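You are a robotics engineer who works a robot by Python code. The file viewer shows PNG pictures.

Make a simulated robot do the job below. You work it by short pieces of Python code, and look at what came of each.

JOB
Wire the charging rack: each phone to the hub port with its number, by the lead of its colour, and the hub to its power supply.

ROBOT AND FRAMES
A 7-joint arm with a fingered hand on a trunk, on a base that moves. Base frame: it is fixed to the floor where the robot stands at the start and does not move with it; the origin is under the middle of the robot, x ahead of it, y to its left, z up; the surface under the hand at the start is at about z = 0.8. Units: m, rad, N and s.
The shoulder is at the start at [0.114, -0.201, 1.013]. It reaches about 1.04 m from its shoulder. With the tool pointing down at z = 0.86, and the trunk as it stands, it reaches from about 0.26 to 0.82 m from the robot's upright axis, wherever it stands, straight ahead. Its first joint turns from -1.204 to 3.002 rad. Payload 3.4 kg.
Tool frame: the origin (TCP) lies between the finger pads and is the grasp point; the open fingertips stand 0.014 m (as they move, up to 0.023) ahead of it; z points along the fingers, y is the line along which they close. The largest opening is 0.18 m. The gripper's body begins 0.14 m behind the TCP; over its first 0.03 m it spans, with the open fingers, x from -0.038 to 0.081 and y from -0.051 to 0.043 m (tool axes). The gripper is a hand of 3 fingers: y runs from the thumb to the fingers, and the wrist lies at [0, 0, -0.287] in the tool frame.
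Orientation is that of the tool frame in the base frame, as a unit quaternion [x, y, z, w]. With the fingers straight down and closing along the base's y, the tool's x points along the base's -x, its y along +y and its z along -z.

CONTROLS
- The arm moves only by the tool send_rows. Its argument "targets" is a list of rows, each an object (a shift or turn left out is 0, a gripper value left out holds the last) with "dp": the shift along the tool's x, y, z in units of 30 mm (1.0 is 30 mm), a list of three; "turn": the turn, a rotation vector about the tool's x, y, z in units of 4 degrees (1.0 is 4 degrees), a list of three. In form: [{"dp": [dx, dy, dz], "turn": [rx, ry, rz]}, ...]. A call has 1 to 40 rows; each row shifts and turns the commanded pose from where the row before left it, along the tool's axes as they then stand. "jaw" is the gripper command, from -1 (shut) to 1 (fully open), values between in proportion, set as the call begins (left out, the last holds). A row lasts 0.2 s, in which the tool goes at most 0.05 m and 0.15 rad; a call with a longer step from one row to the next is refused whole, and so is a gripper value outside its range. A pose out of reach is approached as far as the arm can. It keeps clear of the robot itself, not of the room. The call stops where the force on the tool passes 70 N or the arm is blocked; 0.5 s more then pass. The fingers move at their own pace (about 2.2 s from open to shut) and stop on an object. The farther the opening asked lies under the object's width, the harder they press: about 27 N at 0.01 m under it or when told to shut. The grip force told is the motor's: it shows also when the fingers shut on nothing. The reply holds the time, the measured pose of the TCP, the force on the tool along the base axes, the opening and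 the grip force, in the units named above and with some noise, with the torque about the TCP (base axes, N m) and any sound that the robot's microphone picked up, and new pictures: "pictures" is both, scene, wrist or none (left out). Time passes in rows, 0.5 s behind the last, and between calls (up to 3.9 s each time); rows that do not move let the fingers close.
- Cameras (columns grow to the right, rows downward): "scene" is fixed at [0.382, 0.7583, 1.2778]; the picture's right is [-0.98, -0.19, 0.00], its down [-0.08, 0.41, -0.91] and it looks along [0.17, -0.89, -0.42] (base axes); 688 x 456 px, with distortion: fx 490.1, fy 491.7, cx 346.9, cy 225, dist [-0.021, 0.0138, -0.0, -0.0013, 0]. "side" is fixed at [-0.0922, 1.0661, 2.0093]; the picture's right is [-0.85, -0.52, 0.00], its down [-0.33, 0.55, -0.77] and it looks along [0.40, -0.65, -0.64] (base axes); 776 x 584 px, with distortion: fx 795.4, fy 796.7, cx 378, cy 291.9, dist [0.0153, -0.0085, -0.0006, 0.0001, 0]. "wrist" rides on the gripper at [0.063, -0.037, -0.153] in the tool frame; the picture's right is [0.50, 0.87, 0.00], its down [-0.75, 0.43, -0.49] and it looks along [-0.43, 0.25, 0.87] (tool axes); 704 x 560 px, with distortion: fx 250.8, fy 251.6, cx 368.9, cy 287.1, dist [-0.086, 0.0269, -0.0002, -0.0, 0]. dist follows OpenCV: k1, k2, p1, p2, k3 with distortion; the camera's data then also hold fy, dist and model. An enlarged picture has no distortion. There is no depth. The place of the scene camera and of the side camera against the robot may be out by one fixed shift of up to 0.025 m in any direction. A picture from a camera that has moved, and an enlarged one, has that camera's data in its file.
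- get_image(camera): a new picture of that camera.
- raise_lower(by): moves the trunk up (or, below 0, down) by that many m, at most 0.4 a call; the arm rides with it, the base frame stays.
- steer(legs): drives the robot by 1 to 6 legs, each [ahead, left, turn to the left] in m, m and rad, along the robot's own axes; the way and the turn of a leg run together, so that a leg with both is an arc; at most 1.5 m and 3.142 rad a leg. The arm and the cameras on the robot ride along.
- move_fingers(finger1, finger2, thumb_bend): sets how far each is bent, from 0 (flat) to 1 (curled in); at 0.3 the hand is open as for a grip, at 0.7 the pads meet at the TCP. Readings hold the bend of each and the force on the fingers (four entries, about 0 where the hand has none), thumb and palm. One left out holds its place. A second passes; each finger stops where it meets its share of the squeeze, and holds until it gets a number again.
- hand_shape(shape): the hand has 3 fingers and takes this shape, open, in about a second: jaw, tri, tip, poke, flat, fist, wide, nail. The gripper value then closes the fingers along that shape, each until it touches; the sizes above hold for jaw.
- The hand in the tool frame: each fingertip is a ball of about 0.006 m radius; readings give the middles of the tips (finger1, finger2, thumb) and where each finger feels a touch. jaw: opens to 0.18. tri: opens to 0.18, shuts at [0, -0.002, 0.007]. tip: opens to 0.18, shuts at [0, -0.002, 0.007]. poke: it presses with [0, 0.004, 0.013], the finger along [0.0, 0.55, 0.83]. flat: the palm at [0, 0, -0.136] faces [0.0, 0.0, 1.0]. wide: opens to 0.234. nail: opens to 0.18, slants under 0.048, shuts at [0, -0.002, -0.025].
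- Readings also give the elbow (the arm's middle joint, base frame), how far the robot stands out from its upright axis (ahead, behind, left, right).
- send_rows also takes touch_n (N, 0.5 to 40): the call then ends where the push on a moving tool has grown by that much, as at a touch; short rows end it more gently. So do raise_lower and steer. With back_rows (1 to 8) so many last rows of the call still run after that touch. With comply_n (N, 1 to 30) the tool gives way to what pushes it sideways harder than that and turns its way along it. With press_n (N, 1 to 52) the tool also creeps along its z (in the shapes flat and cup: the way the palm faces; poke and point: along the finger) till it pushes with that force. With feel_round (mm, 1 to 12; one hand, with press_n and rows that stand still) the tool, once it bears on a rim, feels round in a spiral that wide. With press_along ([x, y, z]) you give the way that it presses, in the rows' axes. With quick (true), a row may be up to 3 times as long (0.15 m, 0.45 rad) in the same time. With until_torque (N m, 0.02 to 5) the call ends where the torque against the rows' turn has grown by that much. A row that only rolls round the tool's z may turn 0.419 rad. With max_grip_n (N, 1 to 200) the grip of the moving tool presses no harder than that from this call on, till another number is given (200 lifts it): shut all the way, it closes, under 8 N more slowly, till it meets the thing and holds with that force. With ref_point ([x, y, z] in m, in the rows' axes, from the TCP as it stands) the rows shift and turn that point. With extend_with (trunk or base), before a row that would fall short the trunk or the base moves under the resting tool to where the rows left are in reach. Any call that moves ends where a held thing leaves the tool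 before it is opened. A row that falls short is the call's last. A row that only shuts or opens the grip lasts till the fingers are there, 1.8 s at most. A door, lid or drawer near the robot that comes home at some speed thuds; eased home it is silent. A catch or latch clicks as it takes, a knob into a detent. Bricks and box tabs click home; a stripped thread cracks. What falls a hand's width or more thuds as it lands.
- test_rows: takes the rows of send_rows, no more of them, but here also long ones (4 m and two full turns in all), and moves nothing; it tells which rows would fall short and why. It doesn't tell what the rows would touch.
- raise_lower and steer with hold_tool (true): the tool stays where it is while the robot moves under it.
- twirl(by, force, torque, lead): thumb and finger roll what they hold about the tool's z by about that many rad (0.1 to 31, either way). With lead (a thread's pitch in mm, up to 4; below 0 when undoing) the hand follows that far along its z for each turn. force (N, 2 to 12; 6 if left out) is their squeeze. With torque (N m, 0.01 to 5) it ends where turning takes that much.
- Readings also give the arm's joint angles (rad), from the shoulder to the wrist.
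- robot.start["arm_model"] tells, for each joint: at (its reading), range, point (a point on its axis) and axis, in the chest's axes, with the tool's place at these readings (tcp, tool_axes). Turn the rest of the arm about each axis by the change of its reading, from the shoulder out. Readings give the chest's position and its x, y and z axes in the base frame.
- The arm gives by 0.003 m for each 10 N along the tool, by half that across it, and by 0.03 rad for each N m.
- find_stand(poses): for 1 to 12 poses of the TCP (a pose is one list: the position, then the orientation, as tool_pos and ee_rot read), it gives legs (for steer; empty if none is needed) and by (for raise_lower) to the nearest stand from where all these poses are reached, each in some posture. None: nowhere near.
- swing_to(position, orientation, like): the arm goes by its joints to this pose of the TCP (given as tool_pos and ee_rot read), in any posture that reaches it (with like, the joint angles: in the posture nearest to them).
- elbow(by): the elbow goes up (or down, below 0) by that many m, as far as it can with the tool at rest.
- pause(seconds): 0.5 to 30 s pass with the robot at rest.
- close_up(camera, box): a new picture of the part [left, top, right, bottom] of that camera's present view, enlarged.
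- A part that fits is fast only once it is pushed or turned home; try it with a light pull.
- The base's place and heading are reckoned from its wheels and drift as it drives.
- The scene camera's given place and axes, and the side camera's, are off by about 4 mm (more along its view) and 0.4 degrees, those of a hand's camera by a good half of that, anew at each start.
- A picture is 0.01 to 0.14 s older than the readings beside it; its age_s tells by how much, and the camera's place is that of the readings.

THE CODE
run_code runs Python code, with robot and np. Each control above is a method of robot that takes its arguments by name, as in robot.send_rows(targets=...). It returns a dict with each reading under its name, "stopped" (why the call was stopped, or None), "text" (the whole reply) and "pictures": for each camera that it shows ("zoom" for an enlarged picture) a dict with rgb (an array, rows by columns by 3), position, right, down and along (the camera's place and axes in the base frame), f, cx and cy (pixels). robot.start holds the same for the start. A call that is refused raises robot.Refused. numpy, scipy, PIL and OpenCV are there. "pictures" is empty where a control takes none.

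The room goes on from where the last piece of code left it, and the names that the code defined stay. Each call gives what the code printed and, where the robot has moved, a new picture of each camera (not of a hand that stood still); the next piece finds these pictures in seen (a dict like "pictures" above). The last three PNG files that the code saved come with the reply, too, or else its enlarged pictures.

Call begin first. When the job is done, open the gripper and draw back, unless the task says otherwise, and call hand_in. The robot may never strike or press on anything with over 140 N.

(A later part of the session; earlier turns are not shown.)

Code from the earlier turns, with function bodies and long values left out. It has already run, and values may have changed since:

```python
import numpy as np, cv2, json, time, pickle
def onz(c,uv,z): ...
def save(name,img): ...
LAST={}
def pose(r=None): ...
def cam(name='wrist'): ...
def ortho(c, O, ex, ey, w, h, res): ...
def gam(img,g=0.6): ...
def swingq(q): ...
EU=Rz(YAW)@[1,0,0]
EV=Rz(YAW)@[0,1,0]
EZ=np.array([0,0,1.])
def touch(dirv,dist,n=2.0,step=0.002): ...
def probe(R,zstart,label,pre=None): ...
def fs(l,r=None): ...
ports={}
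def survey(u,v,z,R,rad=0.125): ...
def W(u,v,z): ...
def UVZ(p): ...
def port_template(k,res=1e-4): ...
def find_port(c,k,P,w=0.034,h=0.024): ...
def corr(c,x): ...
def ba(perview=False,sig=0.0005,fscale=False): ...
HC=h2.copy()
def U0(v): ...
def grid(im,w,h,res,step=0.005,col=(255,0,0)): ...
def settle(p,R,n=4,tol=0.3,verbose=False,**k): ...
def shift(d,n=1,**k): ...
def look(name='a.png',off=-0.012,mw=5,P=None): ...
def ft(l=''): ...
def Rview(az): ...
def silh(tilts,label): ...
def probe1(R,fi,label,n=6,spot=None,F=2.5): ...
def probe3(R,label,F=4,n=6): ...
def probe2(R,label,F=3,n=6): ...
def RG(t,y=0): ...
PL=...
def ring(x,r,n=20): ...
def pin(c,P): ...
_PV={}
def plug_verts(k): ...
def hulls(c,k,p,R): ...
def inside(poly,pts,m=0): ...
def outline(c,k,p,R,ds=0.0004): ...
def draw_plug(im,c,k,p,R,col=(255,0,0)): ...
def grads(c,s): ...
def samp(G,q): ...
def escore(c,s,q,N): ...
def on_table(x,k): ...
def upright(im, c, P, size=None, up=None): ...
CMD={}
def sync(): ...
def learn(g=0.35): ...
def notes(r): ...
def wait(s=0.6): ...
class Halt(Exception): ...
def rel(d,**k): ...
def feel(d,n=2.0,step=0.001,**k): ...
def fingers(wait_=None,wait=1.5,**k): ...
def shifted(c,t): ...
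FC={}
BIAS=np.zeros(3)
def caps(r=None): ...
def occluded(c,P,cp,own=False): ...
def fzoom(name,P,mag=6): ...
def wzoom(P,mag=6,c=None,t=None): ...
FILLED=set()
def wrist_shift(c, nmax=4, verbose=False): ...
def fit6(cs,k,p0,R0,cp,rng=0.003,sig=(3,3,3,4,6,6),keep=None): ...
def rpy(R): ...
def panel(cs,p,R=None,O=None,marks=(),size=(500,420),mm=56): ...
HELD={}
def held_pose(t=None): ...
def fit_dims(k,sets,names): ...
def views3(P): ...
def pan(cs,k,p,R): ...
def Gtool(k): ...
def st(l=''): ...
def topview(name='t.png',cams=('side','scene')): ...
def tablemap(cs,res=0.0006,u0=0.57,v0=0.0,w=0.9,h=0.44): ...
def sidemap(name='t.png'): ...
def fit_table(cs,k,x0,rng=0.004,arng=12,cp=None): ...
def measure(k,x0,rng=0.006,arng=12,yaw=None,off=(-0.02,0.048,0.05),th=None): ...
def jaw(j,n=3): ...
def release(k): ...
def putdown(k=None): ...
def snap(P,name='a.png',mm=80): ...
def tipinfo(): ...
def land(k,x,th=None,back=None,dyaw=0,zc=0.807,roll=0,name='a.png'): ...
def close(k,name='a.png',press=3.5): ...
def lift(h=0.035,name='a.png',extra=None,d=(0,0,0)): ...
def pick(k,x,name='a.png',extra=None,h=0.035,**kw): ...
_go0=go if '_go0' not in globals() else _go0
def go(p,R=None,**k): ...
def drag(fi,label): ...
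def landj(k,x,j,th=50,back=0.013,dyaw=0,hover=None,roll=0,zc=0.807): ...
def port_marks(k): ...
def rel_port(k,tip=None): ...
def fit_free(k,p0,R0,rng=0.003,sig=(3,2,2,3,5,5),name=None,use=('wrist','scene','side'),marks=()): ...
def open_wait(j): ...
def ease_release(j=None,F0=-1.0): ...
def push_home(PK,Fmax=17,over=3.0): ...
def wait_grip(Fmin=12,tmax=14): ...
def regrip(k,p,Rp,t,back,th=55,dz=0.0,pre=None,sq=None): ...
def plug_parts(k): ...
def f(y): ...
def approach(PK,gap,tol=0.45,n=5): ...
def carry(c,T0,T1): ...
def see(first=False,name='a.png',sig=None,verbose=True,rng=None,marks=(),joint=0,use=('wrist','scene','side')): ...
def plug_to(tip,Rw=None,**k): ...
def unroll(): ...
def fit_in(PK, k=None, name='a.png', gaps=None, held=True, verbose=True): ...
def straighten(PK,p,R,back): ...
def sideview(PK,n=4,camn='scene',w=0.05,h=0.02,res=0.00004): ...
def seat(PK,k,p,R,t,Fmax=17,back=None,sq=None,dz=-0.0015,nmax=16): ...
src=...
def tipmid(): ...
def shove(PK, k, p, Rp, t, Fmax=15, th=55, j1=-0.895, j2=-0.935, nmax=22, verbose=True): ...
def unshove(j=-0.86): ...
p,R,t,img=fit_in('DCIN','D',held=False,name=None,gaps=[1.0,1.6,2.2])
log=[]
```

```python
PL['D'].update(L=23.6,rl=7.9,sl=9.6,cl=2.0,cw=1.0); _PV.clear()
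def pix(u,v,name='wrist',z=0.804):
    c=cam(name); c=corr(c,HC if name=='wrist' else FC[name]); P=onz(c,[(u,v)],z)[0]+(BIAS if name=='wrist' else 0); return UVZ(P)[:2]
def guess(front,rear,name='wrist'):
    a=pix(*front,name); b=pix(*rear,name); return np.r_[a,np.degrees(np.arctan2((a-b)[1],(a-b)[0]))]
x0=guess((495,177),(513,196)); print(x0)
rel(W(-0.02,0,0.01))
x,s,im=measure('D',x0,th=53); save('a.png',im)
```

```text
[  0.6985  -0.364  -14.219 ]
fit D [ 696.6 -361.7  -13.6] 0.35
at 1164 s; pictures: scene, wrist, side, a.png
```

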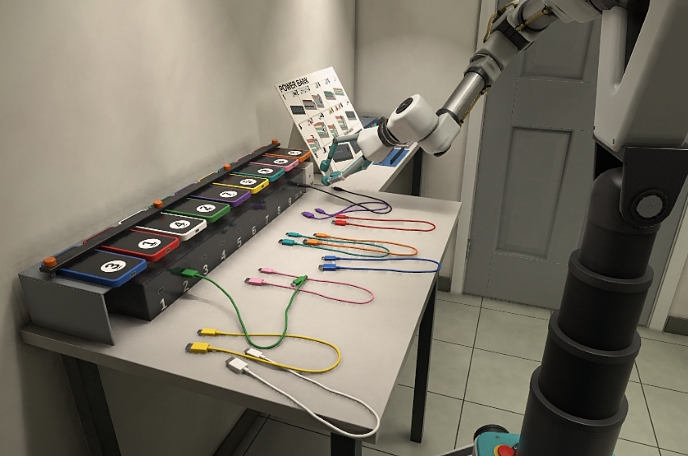

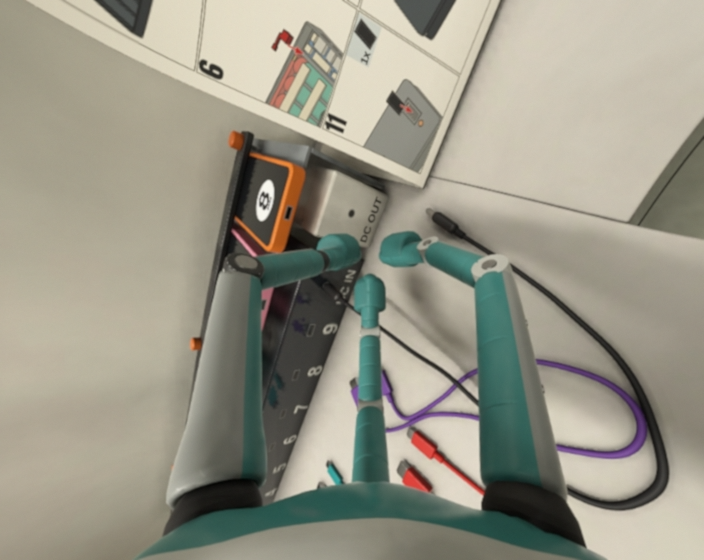

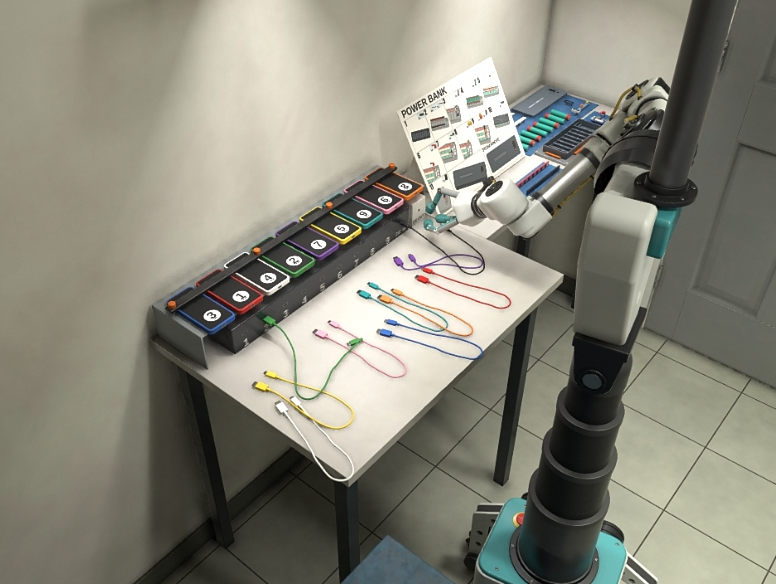

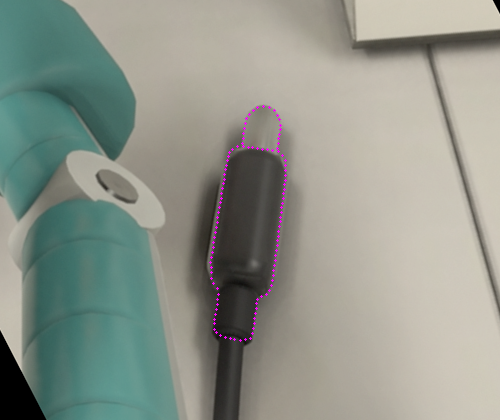

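```python
src='''
def lift(h=0.035,name='a.png',extra=None,d=(0,0,0)):
    k=HELD['k']
    rel([0,0,0.008],step=0.002,w=0,lrn=False); rel(np.array([0,0,h-0.008])+d,step=0.005); st('  lifted'); T=[]
    for i in range(3):
        t=wait(0.5).get('touch')
        if t and t[0] is not None and t[1] is not None: T.append((np.array(t[0])+np.array(t[1]))/2)
    if not T: raise Halt('lost')
    Rp0=HELD['Rp0']; G=np.mean(T,0)
    HELD.update(R=Rp0,p=G+Rp0@[HELD['back']+0.0005,0,-PL[k]['T']/2000+(0.0015 if k=='D' else 0.0006)],G=G)
    out=see(True,None,rng=0.003,sig=(3,2,2,1 if k=='D' else 3,5,4)); print('  grip in plug frame',np.round(HELD['R'].T@(HELD['G']-HELD['p'])*1000,1))
    save(name,HELD['img'] if extra is None else np.hstack([extra,HELD['img']])[:, :2000])
    return out
'''
exec(src); open('/workdir/lib23.py','w').write(src)
e=landj('D',x,-0.862,back=0.0195,th=53)
if e[2]>3.2: snap(HELD['Gw']); raise Halt('high')
rel([0,0,-0.001],lrn=False); jaw(-0.935,4); st('sq '+tipinfo())
out=lift(0.025); i1=HELD['img']
PK='DCOUT'; unroll()
plug_to(ports[PK]-0.04*EU,step=0.008)
plug_to(ports[PK]-0.012*EU,step=0.006); st()
p,R,tip=see(True,None,rng=0.0024,sig=(2,2,2,1,4,4),marks=[port_marks(PK)]); print(rel_port(PK))
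save('a.png',np.vstack([i1,HELD['img']]))
```

```text
landed [ 0.5 -0.5  1.3] x [ 11.2 -10.5] h [8.2 7. ]
  touch p [ 675.7 -357.1  816.8] F [0.3 0.3 1.9] b [0.67, 0.67, 0.68] ff [1.4, 1.5, 0.0] touch [[9.5, 9.3, 10.9], [-13.6, 12.6, 8.4], None]
sq x [ 9.  -9.2] h [9.4 9.4] p [ 675.  -356.2  815.4] F [ 0.2 -0.2  0.7] b [0.69, 0.69, 0.69] ff [9.4, 9.3, 4.9] touch [[5.1, 3.0, 6.3], [-4.5, 3.1, 7.2], [0.2, -0.3, 7.1]]
  lifted p [ 675.1 -356.1  840.1] F [0.2 0.4 0.2] b [0.69, 0.69, 0.69] ff [8.7, 8.7, 1.7] touch [[4.2, 4.4, 5.9], [-5.2, 4.4, 5.8], [0.5, 0.8, 7.9]]
  t [0.3 0.  1. ] 1 tip [ 704.83 -365.21  830.52] rpy [ -1.5  -0.9 -17.8] slip [-1.2 -1.2 -1.1] [0.35, 0.27, 0.41]
  grip in plug frame [-18.7  -0.4   4.3]
 p [ 715.6 -337.3  848.2] F [ 0.3  0.3 -0.1] b [0.69, 0.69, 0.69] ff [10.2, 10.1, 2.4] touch [[5.0, 4.5, 5.9], [-5.0, 2.8, 5.9], [0.5, 1.0, 6.9]]
  t [-1.1  0.6  0.7] 2 tip [ 748.41 -333.87  836.38] rpy [1.2 3.2 3.6] slip [ 3.3  1.8 -0.8] [0.44, 0.34, 0.29]
[-9.533   3.9265 -2.9182]
at 1185 s; pictures: scene, wrist, side, a.png
```

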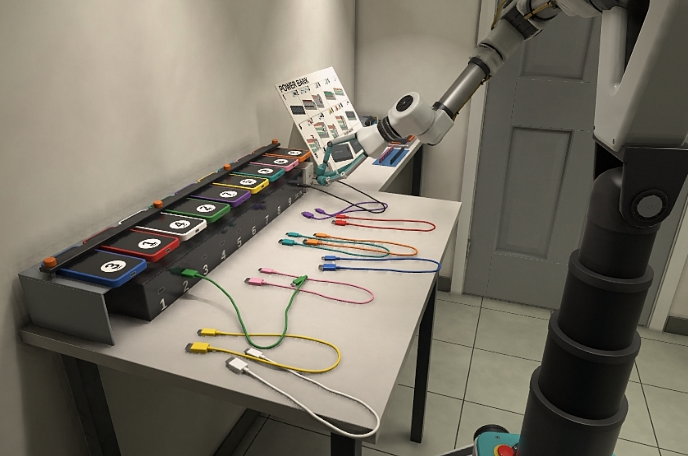

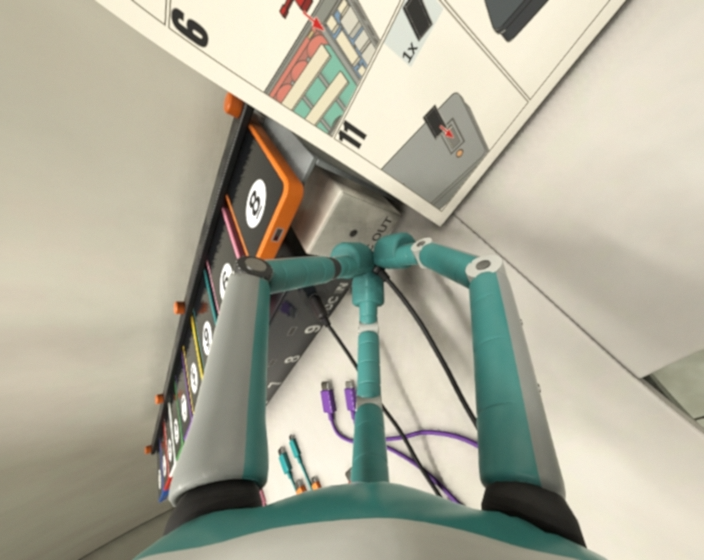

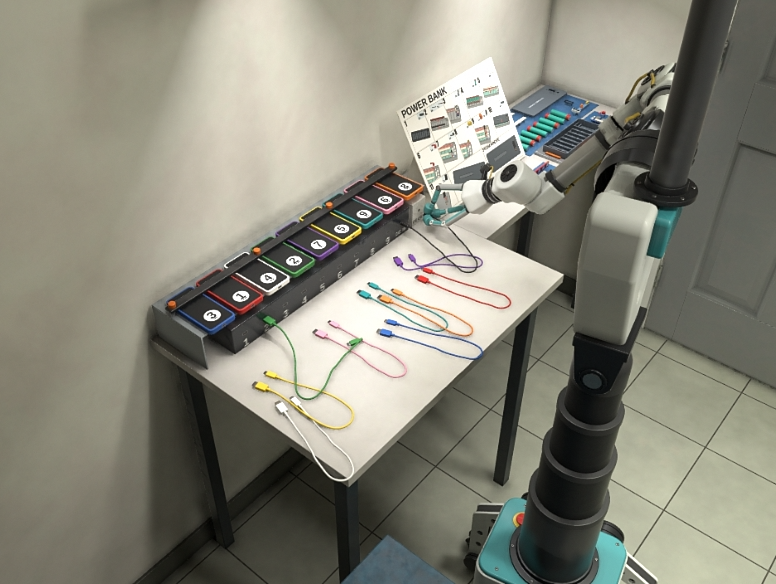

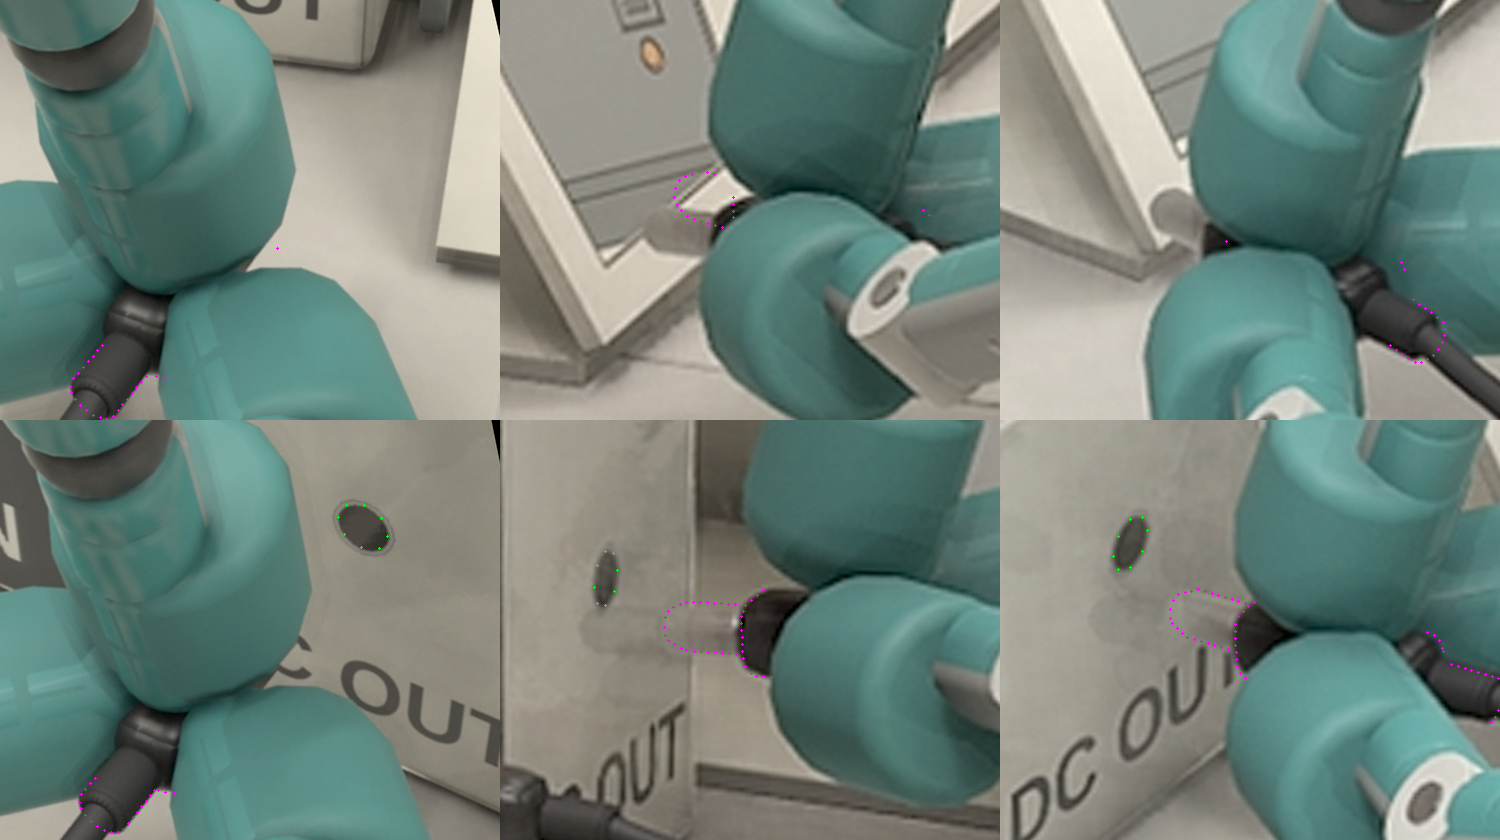

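```python
unroll(); approach(PK,0.006)
p,R,tip=see(False,None,sig=(1.5,1.5,1.5,1,3,3),marks=[port_marks(PK)]); i1=HELD['img']; print(rel_port(PK))
e=rel_port(PK); rel(W(0.002,-e[1]/1000,-e[2]/1000),step=0.002)
p,R,tip=see(False,None,sig=(1.5,1.5,1.5,1,3,3),marks=[port_marks(PK)]); print(rel_port(PK))
save('a.png',np.vstack([i1,HELD['img']]))
```

```text
approach [-6.41 -0.03 -0.44] tries 4
  t [-0.6  1.1  1.7] 2 tip [ 750.7  -338.    838.53] rpy [0.2 1.8 1. ] slip [-1.2 -0.9 -1.1] [0.43, 0.32, 0.3]
[-7.2404 -0.2042 -0.7739]
  t [-0.2  0.6  0.7] 2 tip [ 752.85 -337.6   839.  ] rpy [1.7 1.4 1.5] slip [-0.4  0.9  0.2] [0.42, 0.31, 0.32]
[-5.0939  0.1954 -0.3048]
at 1192 s; pictures: scene, wrist, side, a.png
```

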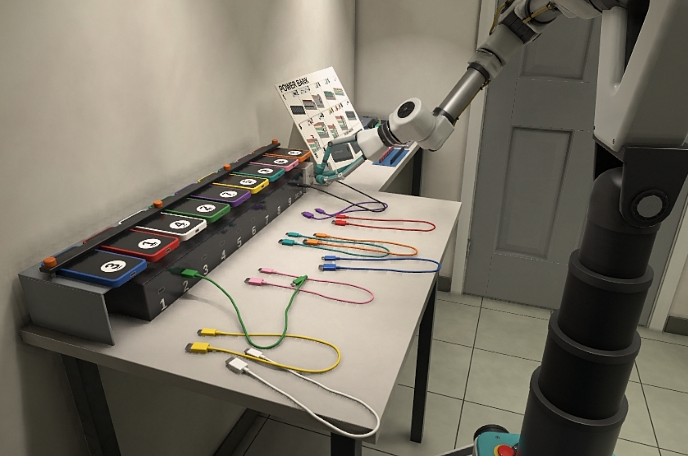

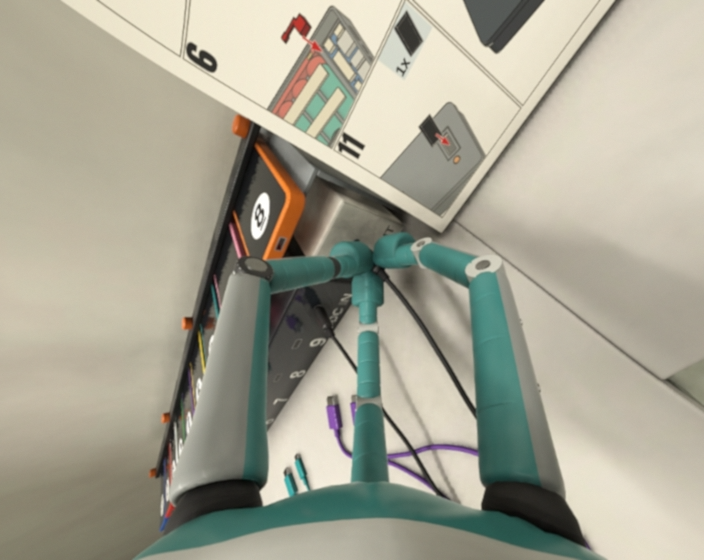

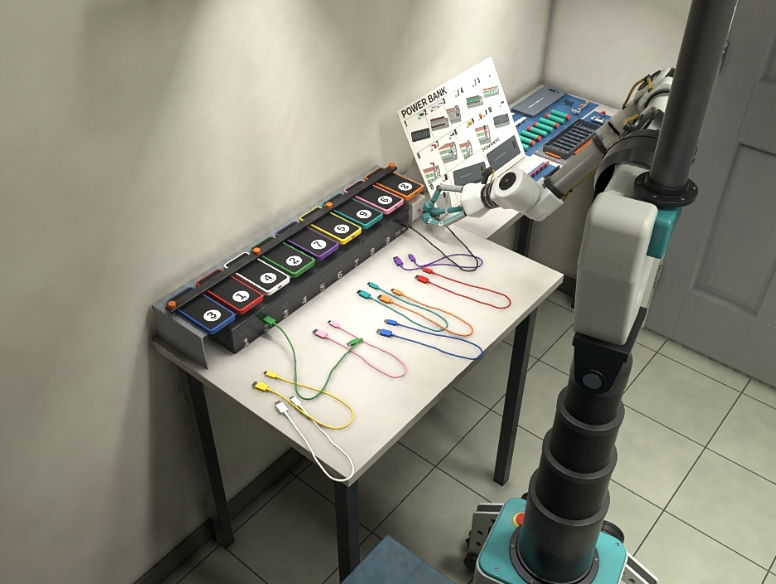

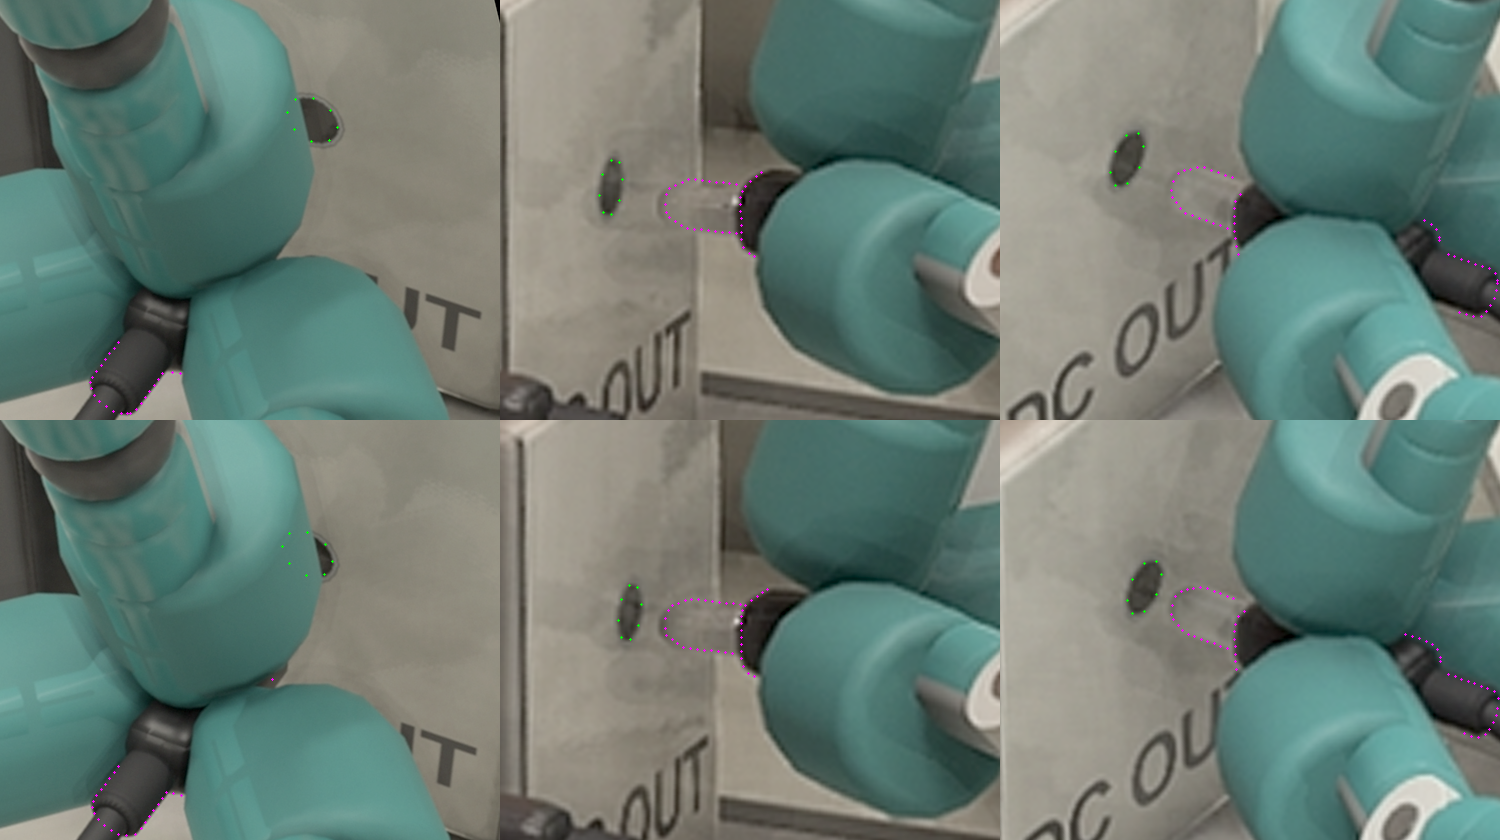

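```python
src='''
def creep(PK,Fs=3.0,n=12,dmax=4.5,d=0.0013):
    log=[]
    for i in range(n):
        e=rel_port(PK); c=np.array([0,0,0.]) if e[0]>0 else -np.clip(e*0.0004,-0.0005,0.0005)*(np.abs(e)>0.5)
        rel(W(d,c[1],c[2]),lrn=False,w=0.5); F=UVZ(LAST['mean force']); e=rel_port(PK); log.append(tuple(np.round(np.r_[e,F[0]],1).tolist()))
        if F[0]<-Fs or e[0]>dmax: break
    print('  creep',log); return e,F
'''
exec(src); open('/workdir/lib24.py','w').write(src)
creep(PK,3.5)
p,R,t,img=fit_in(PK,gaps=np.arange(4,11.1,0.6))
```

```text
!! stopped in row 1: the held thing left the tool; the commanded pose is now the measured one
STOPPED: stopped in row 1: the held thing left the tool; the commanded pose is now the measured one
Traceback (most recent call last):
  File "code108", line 11, in <module>
    creep(PK,3.5)
    ~~~~~^^^^^^^^
Halt: stopped in row 1: the held thing left the tool; the commanded pose is now the measured one
at 1200 s; pictures: scene, wrist, side
```

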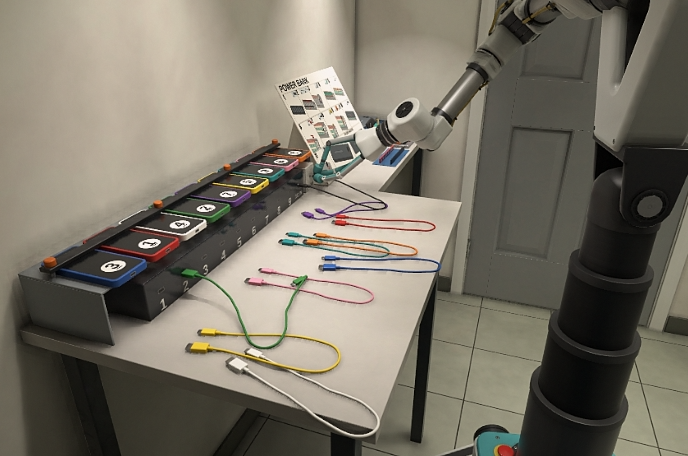

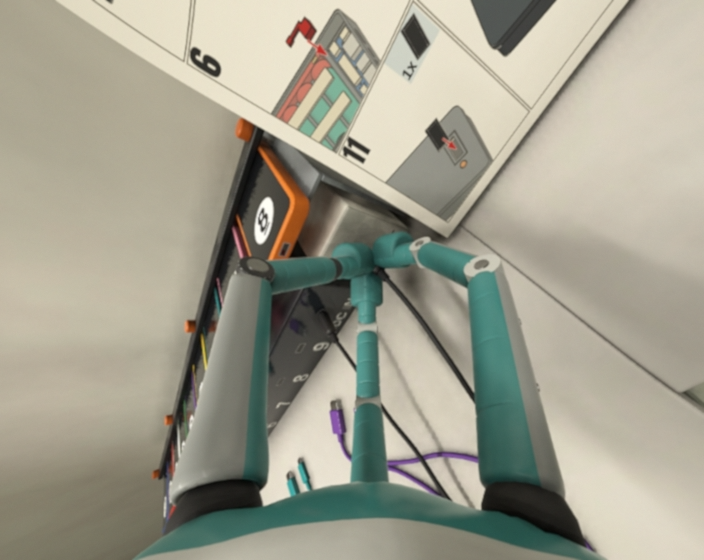

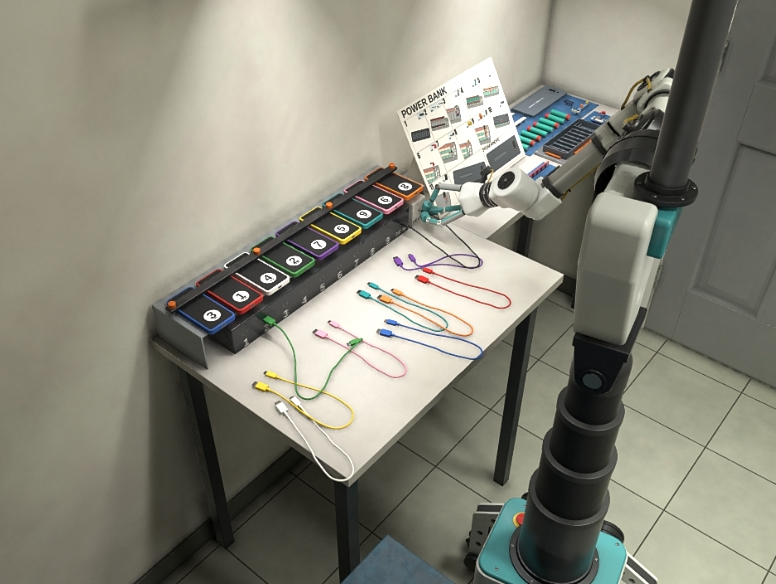

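```python
src='''
def holding():
    t=LAST.get('touch') or [None,None]; T=np.array(LAST['fingertips'])
    return t[0] is not None and t[1] is not None and min(LAST['finger forces'][:2])>1.5 and T[0,0]-T[1,0]>0.0145
def go(p,R=None,**k):
    R=CMD['R'] if R is None else R
    for i in range(4):
        try: return _go0(p,R,**{**k,'soft':False})
        except Halt as e:
            if 'held thing left' in str(e) and ('p' not in HELD or k.get('soft') or holding()): continue
            if k.get('soft'): return str(e)
            raise
'''
exec(src); open('/workdir/lib25.py','w').write(src)
st(); print(holding(),rel_port(PK))
p,R,tip=see(False,sig=(1.5,1.5,1.5,1,3,3),marks=[port_marks(PK)]); print(rel_port(PK))
```

```text
p [ 725.6 -340.6  850.7] F [-0.4  0.3  0. ] b [0.69, 0.69, 0.75] ff [8.8, 9.1, 4.0] touch [[4.5, 1.7, 6.3], [-5.1, 2.2, 5.9], [-0.2, 1.5, 7.7]]
True [ 0.4889 -1.3648  0.7426]
  t [-0.3  1.5  2.1] 1 tip [ 758.38 -336.8   840.03] rpy [3.1 2.1 3.5] slip [ 0.2  1.  -1.3] [0.43, 0.35, 0.33]
[0.4429 1.0034 0.7314]
at 1200 s; pictures: a.png
```

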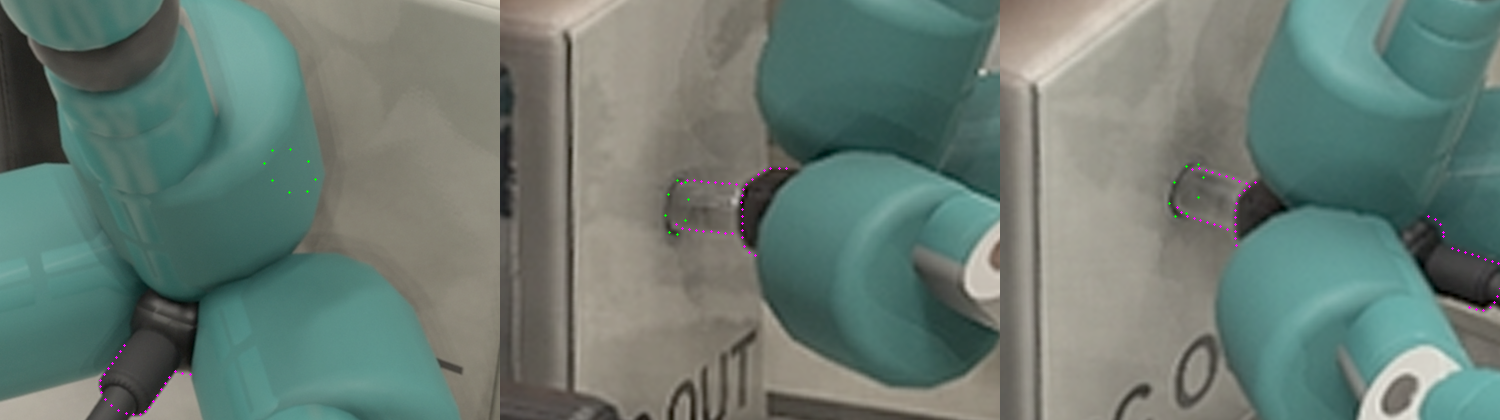

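```python
creep(PK,3.5)
p,R,t,img=fit_in(PK,gaps=np.arange(4,10.1,0.6),name=None)
straighten(PK,p,R,0.018)
jaw(-0.952,3); wait(1.0); st()
sn=push_home(PK,Fmax=16,over=4)
p,R,t,img2=fit_in(PK,name=None); save('a.png',np.vstack([img,img2]))
```

```text
creep [(1.3, 1.5, 0.4, -3.1), (1.8, 1.7, 1.6, -3.4), (2.8, 1.2, -0.0, -4.2)]
  in DCOUT front [-7.8  -0.42  0.41] rpy [ 0.7 -0.2  0.8] [0.43, 0.37, 0.32] t [-0.1  0.3  0.3]
  straightened [-25.8  -0.7   0.3] p [ 729.4 -339.1  849.3] F [-4.8 -0.1  1.1] b [0.69, 0.69, 0.75] ff [10.6, 10.8, 4.9] touch [[5.3, 2.9, 6.2], [-4.9, 2.9, 5.6], [-0.4, 0.8, 5.8]]
 p [ 729.8 -339.1  849.4] F [-4.2  0.1  0.9] b [0.69, 0.69, 0.75] ff [14.5, 14.7, 5.1] touch [[4.8, 4.2, 6.1], [-5.0, 4.0, 5.9], [0.4, 3.4, 6.7]]
!! heard: snap
  push [(2.8, -4.9, 3.8), (4.9, -6.3, 1.3), (3.5, -7.2, 0.7), (6.4, -8.8, 1.9), (6.4, -9.7, 1.5), (7.6, -10.9, 1.9), (8.9, -8.2, 1.5)] SNAP
  end p [ 735.1 -338.8  852.8] F [-8.2  0.1  0.6] b [0.69, 0.69, 0.74] ff [15.1, 15.0, 1.5] touch [[4.8, 5.3, 4.9], [-4.0, 5.1, 5.6], [-0.5, 2.3, 6.3]]
  in DCOUT front [-2.5   0.04  0.23] rpy [ 0.5  3.2 -0.9] [0.38, 0.44, 0.36] t [1.7 0.2 2.2]
at 1216 s; pictures: scene, wrist, side, a.png
```

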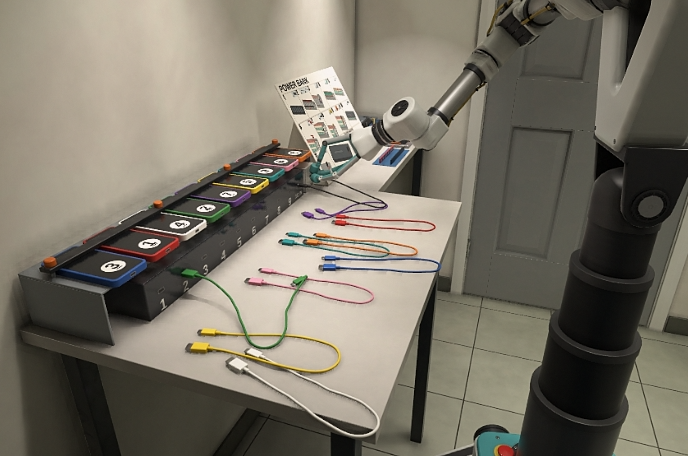

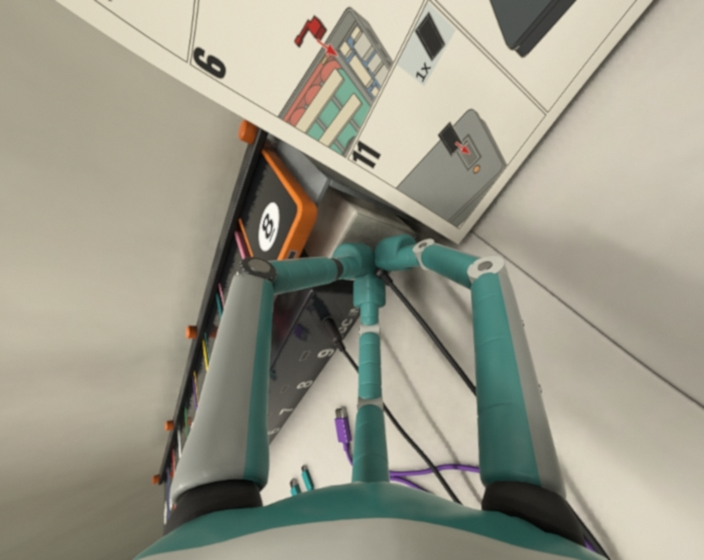

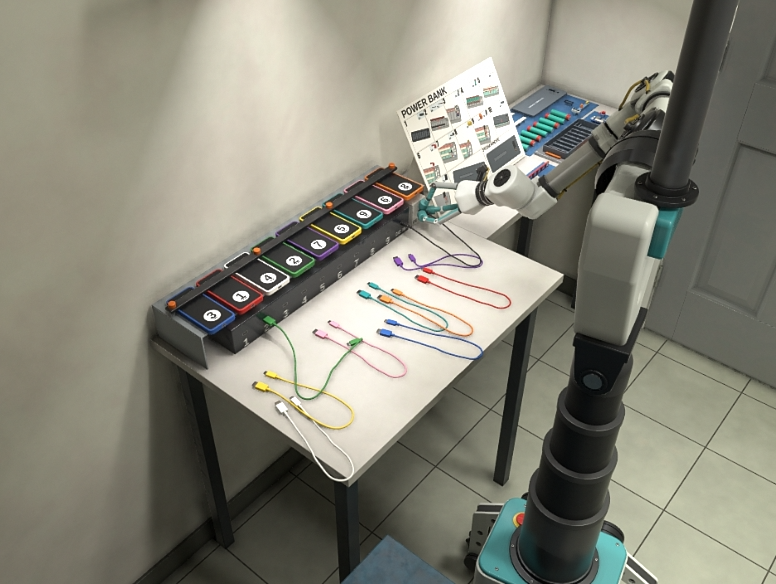

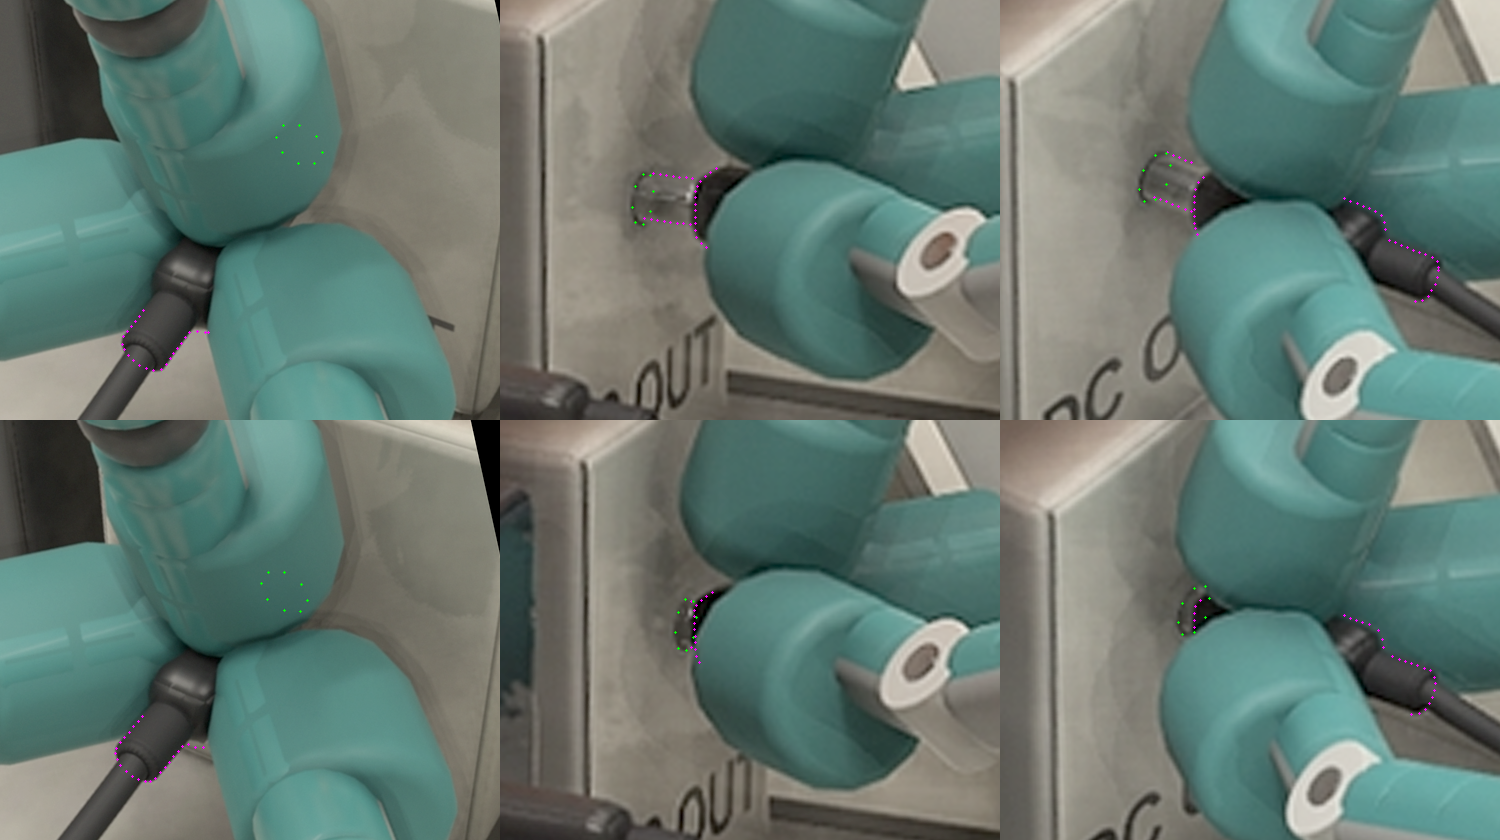

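```python
src='''
def finish(PK,Fmax=14.0,n=7):
    log=[]; u0=rel_port(PK)[0]; sl=PL[HELD['k']]['sl']
    for i in range(n):
        F=UVZ(LAST['mean force'])
        d=0.0014*EU+np.clip(F[1]*0.0002,-0.0005,0.0005)*EV*(abs(F[1])>1)
        rel(d,lrn=False,w=0.5); F=UVZ(LAST['mean force']); e=rel_port(PK); log.append((round(float(e[0]-sl),1),round(float(F[0]),1),LAST['finger forces'][4]))
        if F[0]<-Fmax or e[0]>sl+2.5: break
    print('  finish',log)
'''
exec(src); open('/workdir/lib26.py','w').write(src)
straighten(PK,p,R,0.018)
finish(PK)
p,R,t,img=fit_in(PK,name=None,gaps=np.arange(0,3.1,0.6))
if rel_port(PK,p)[0]>-1.2:
    ease_release(); FILLED.add(PK); rel(W(-0.02,0.0,0.0)); save('a.png',sideview(PK))
else: save('a.png',img)
```

```text
straightened [-20.5   0.3   1.2] p [ 735.8 -338.2  851.3] F [-7.8  0.1  1.5] b [0.69, 0.69, 0.74] ff [14.8, 14.7, 1.8] touch [[4.5, 5.0, 6.0], [-5.1, 5.7, 5.3], [0.0, 1.9, 7.6]]
  finish [(-0.6, -8.9, 1.4), (-0.2, -11.8, 1.9), (-0.9, -13.4, 2.8), (1.4, -13.0, 2.7), (2.1, -14.0, 3.8)]
  in DCOUT front [-1.23  0.08 -0.01] rpy [ 0.1 -0.4 -1.1] [0.35, 0.34, 0.36] t [-0.3  0.6  0.5]
at 1223 s; pictures: scene, wrist, side, a.png
```

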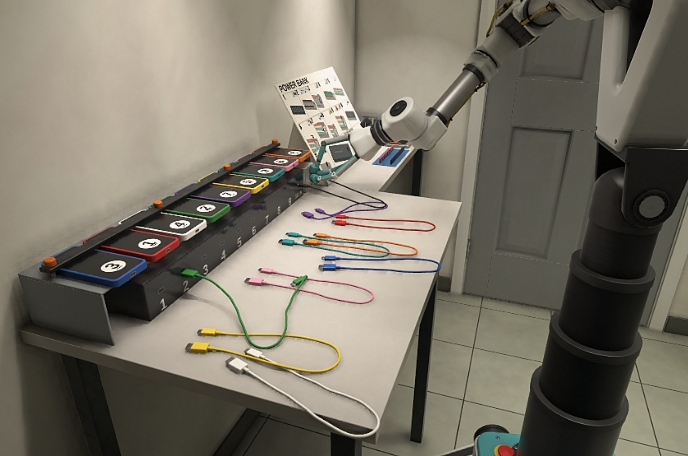

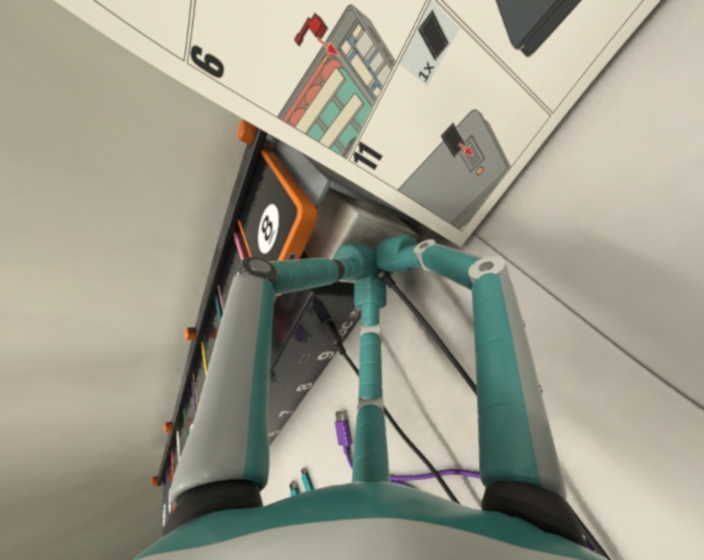

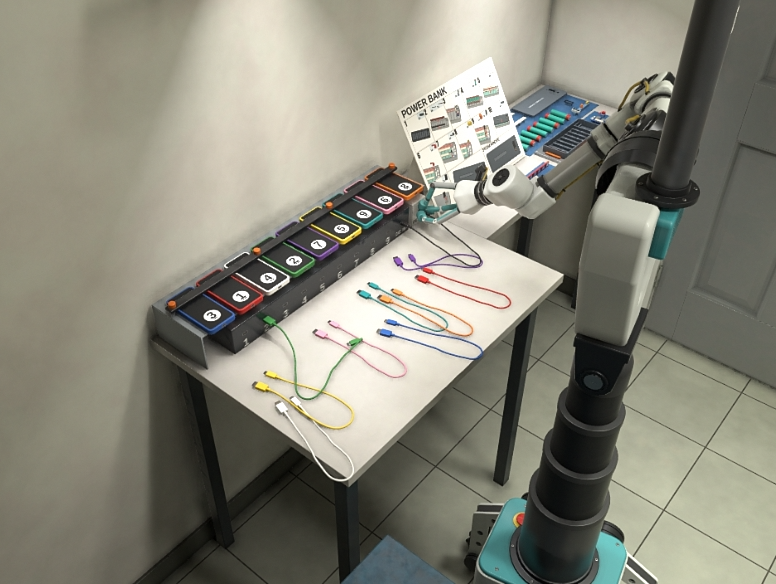

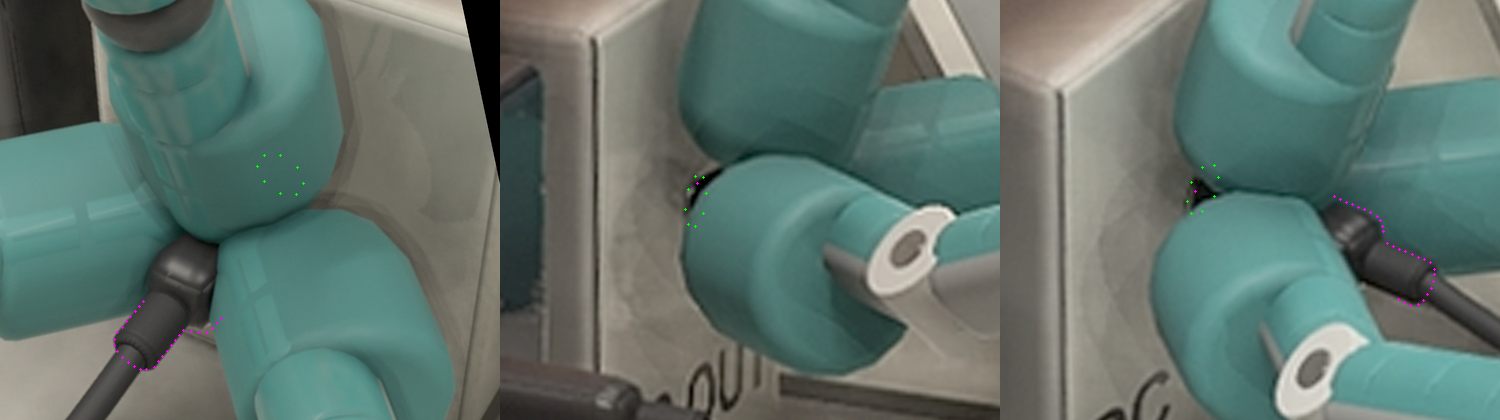

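```python
ease_release(); FILLED.add(PK); rel(W(-0.02,0.0,0.0)); save('a.png',np.vstack([sideview('DCOUT'),sideview('DCIN')]))
```

```text
eased p [ 737.9 -338.4  851.8] F [-1.8 -1.  -1.6] b [0.69, 0.69, 0.74] ff [15.1, 14.0, 0.9] touch [[5.3, 6.2, 4.3], [-5.0, 5.4, 5.8], [0.2, 3.4, 7.2]]
  open p [ 737.1 -338.3  851.8] F [-0.8 -0.6 -0.1] b [0.67, 0.68, 0.68] ff [0.1, 0.3, 0.0] touch []
at 1234 s; pictures: scene, wrist, side, a.png
```

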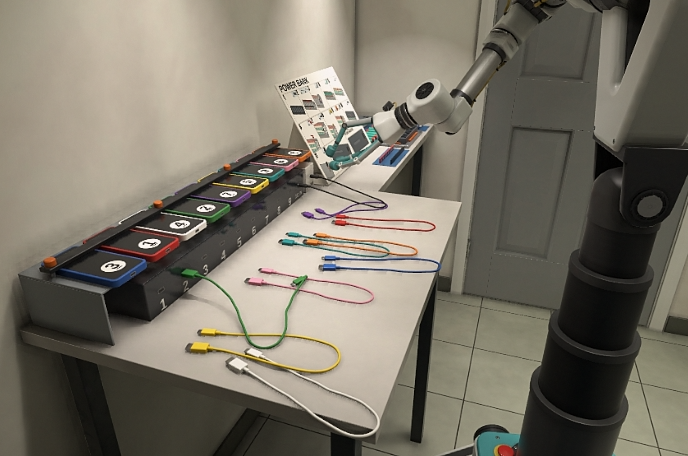

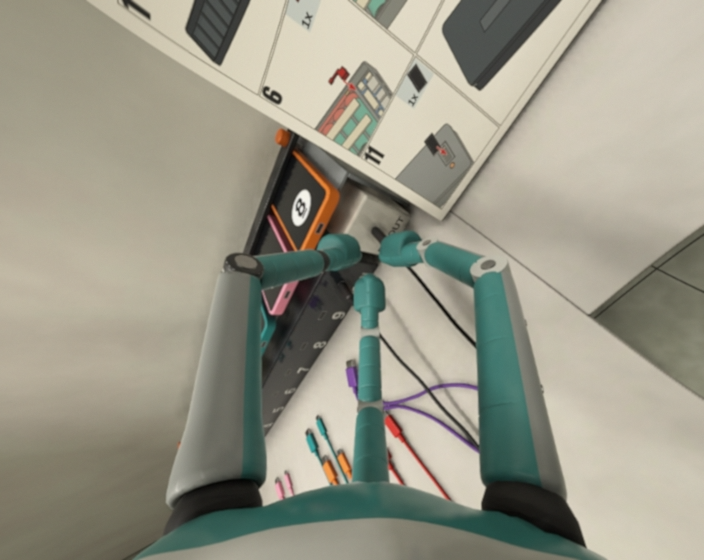

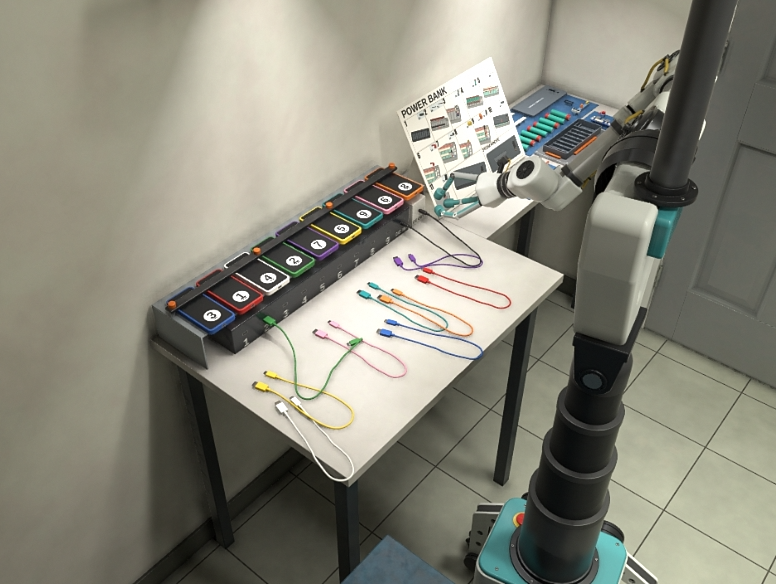

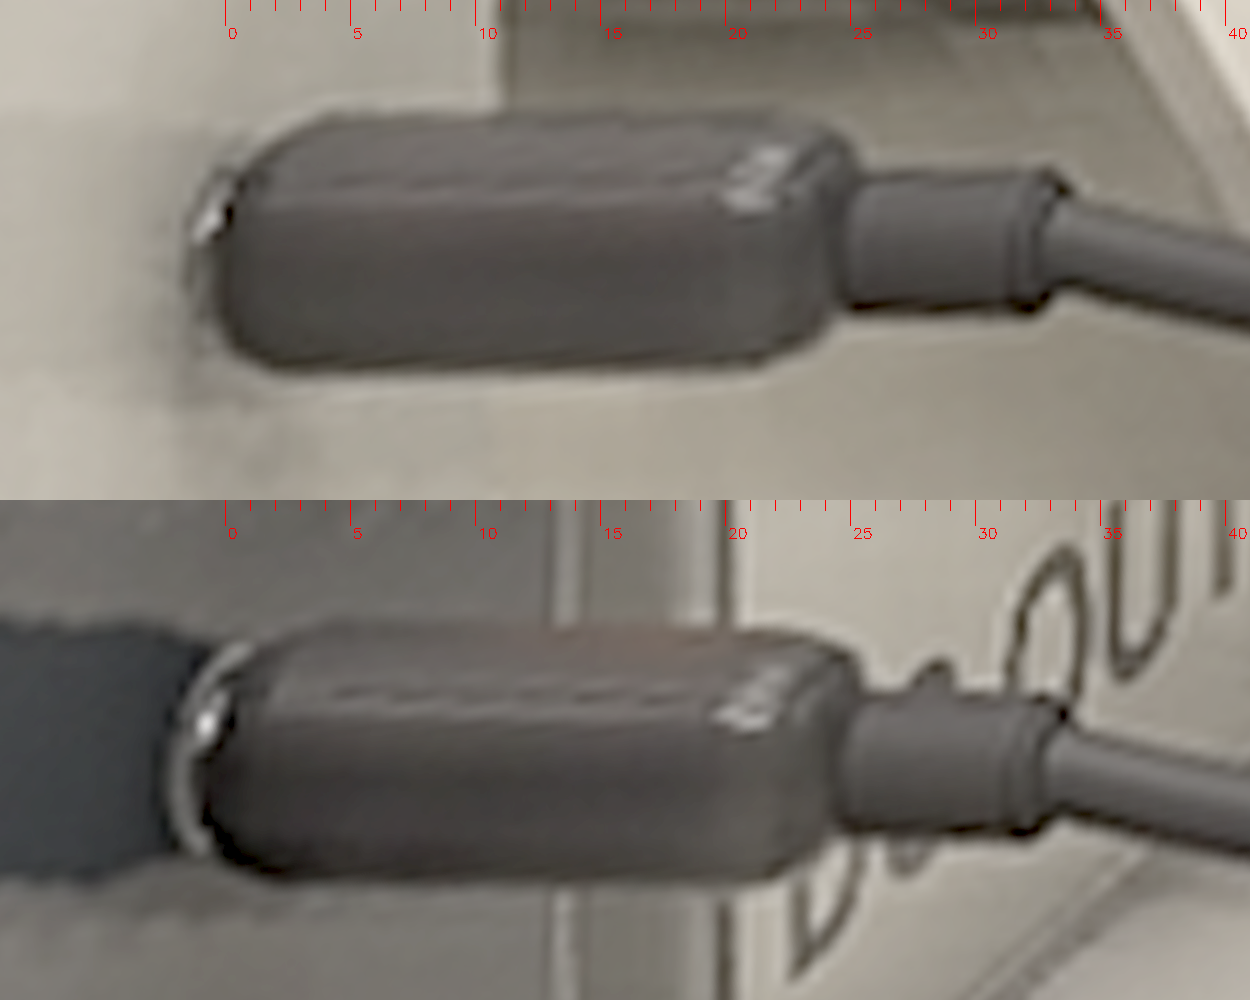

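```python
src='''
def topmap(u,v,w=0.16,h=0.14,mag=3,res=0.0002,z=0.804):
    P=W(u,v,z); c=wzoom(P,mag); im=gam(ortho(c,P,-EV,EU,w,h,res),0.85).copy()
    for vv in np.arange(np.ceil((v-w/2)*50)/50,v+w/2,0.02):
        x=int((v-vv)/res+im.shape[1]/2); cv2.putText(im,f'{vv*1000:.0f}',(x-12,12),0,0.4,(255,0,0),1)
        for uu in np.arange(np.ceil((u-h/2)*50)/50,u+h/2,0.02):
            y=int((u-uu)/res+im.shape[0]/2); cv2.circle(im,(x,y),1,(255,0,0),-1); cv2.putText(im,f'{uu*1000:.0f}',(2,y+4),0,0.4,(255,0,0),1)
    return im
def survey(u,v,w=0.16,h=0.14,mag=3,name='a.png',dz=0.10):
    go(W(min(u-0.0,0.69),v+0.10,0.804+dz)-BIAS,RG(50,0),w=0.8)
    im=topmap(u,v,w,h,mag)
    if name: save(name,im)
    return im
'''
exec(src); open('/workdir/lib27.py','w').write(src)
rel(W(-0.02,0.03,0.02),w=0)
im=survey(0.645,-0.19,0.18,0.16)
```

```text
at 1239 s; pictures: scene, wrist, side, a.png
```

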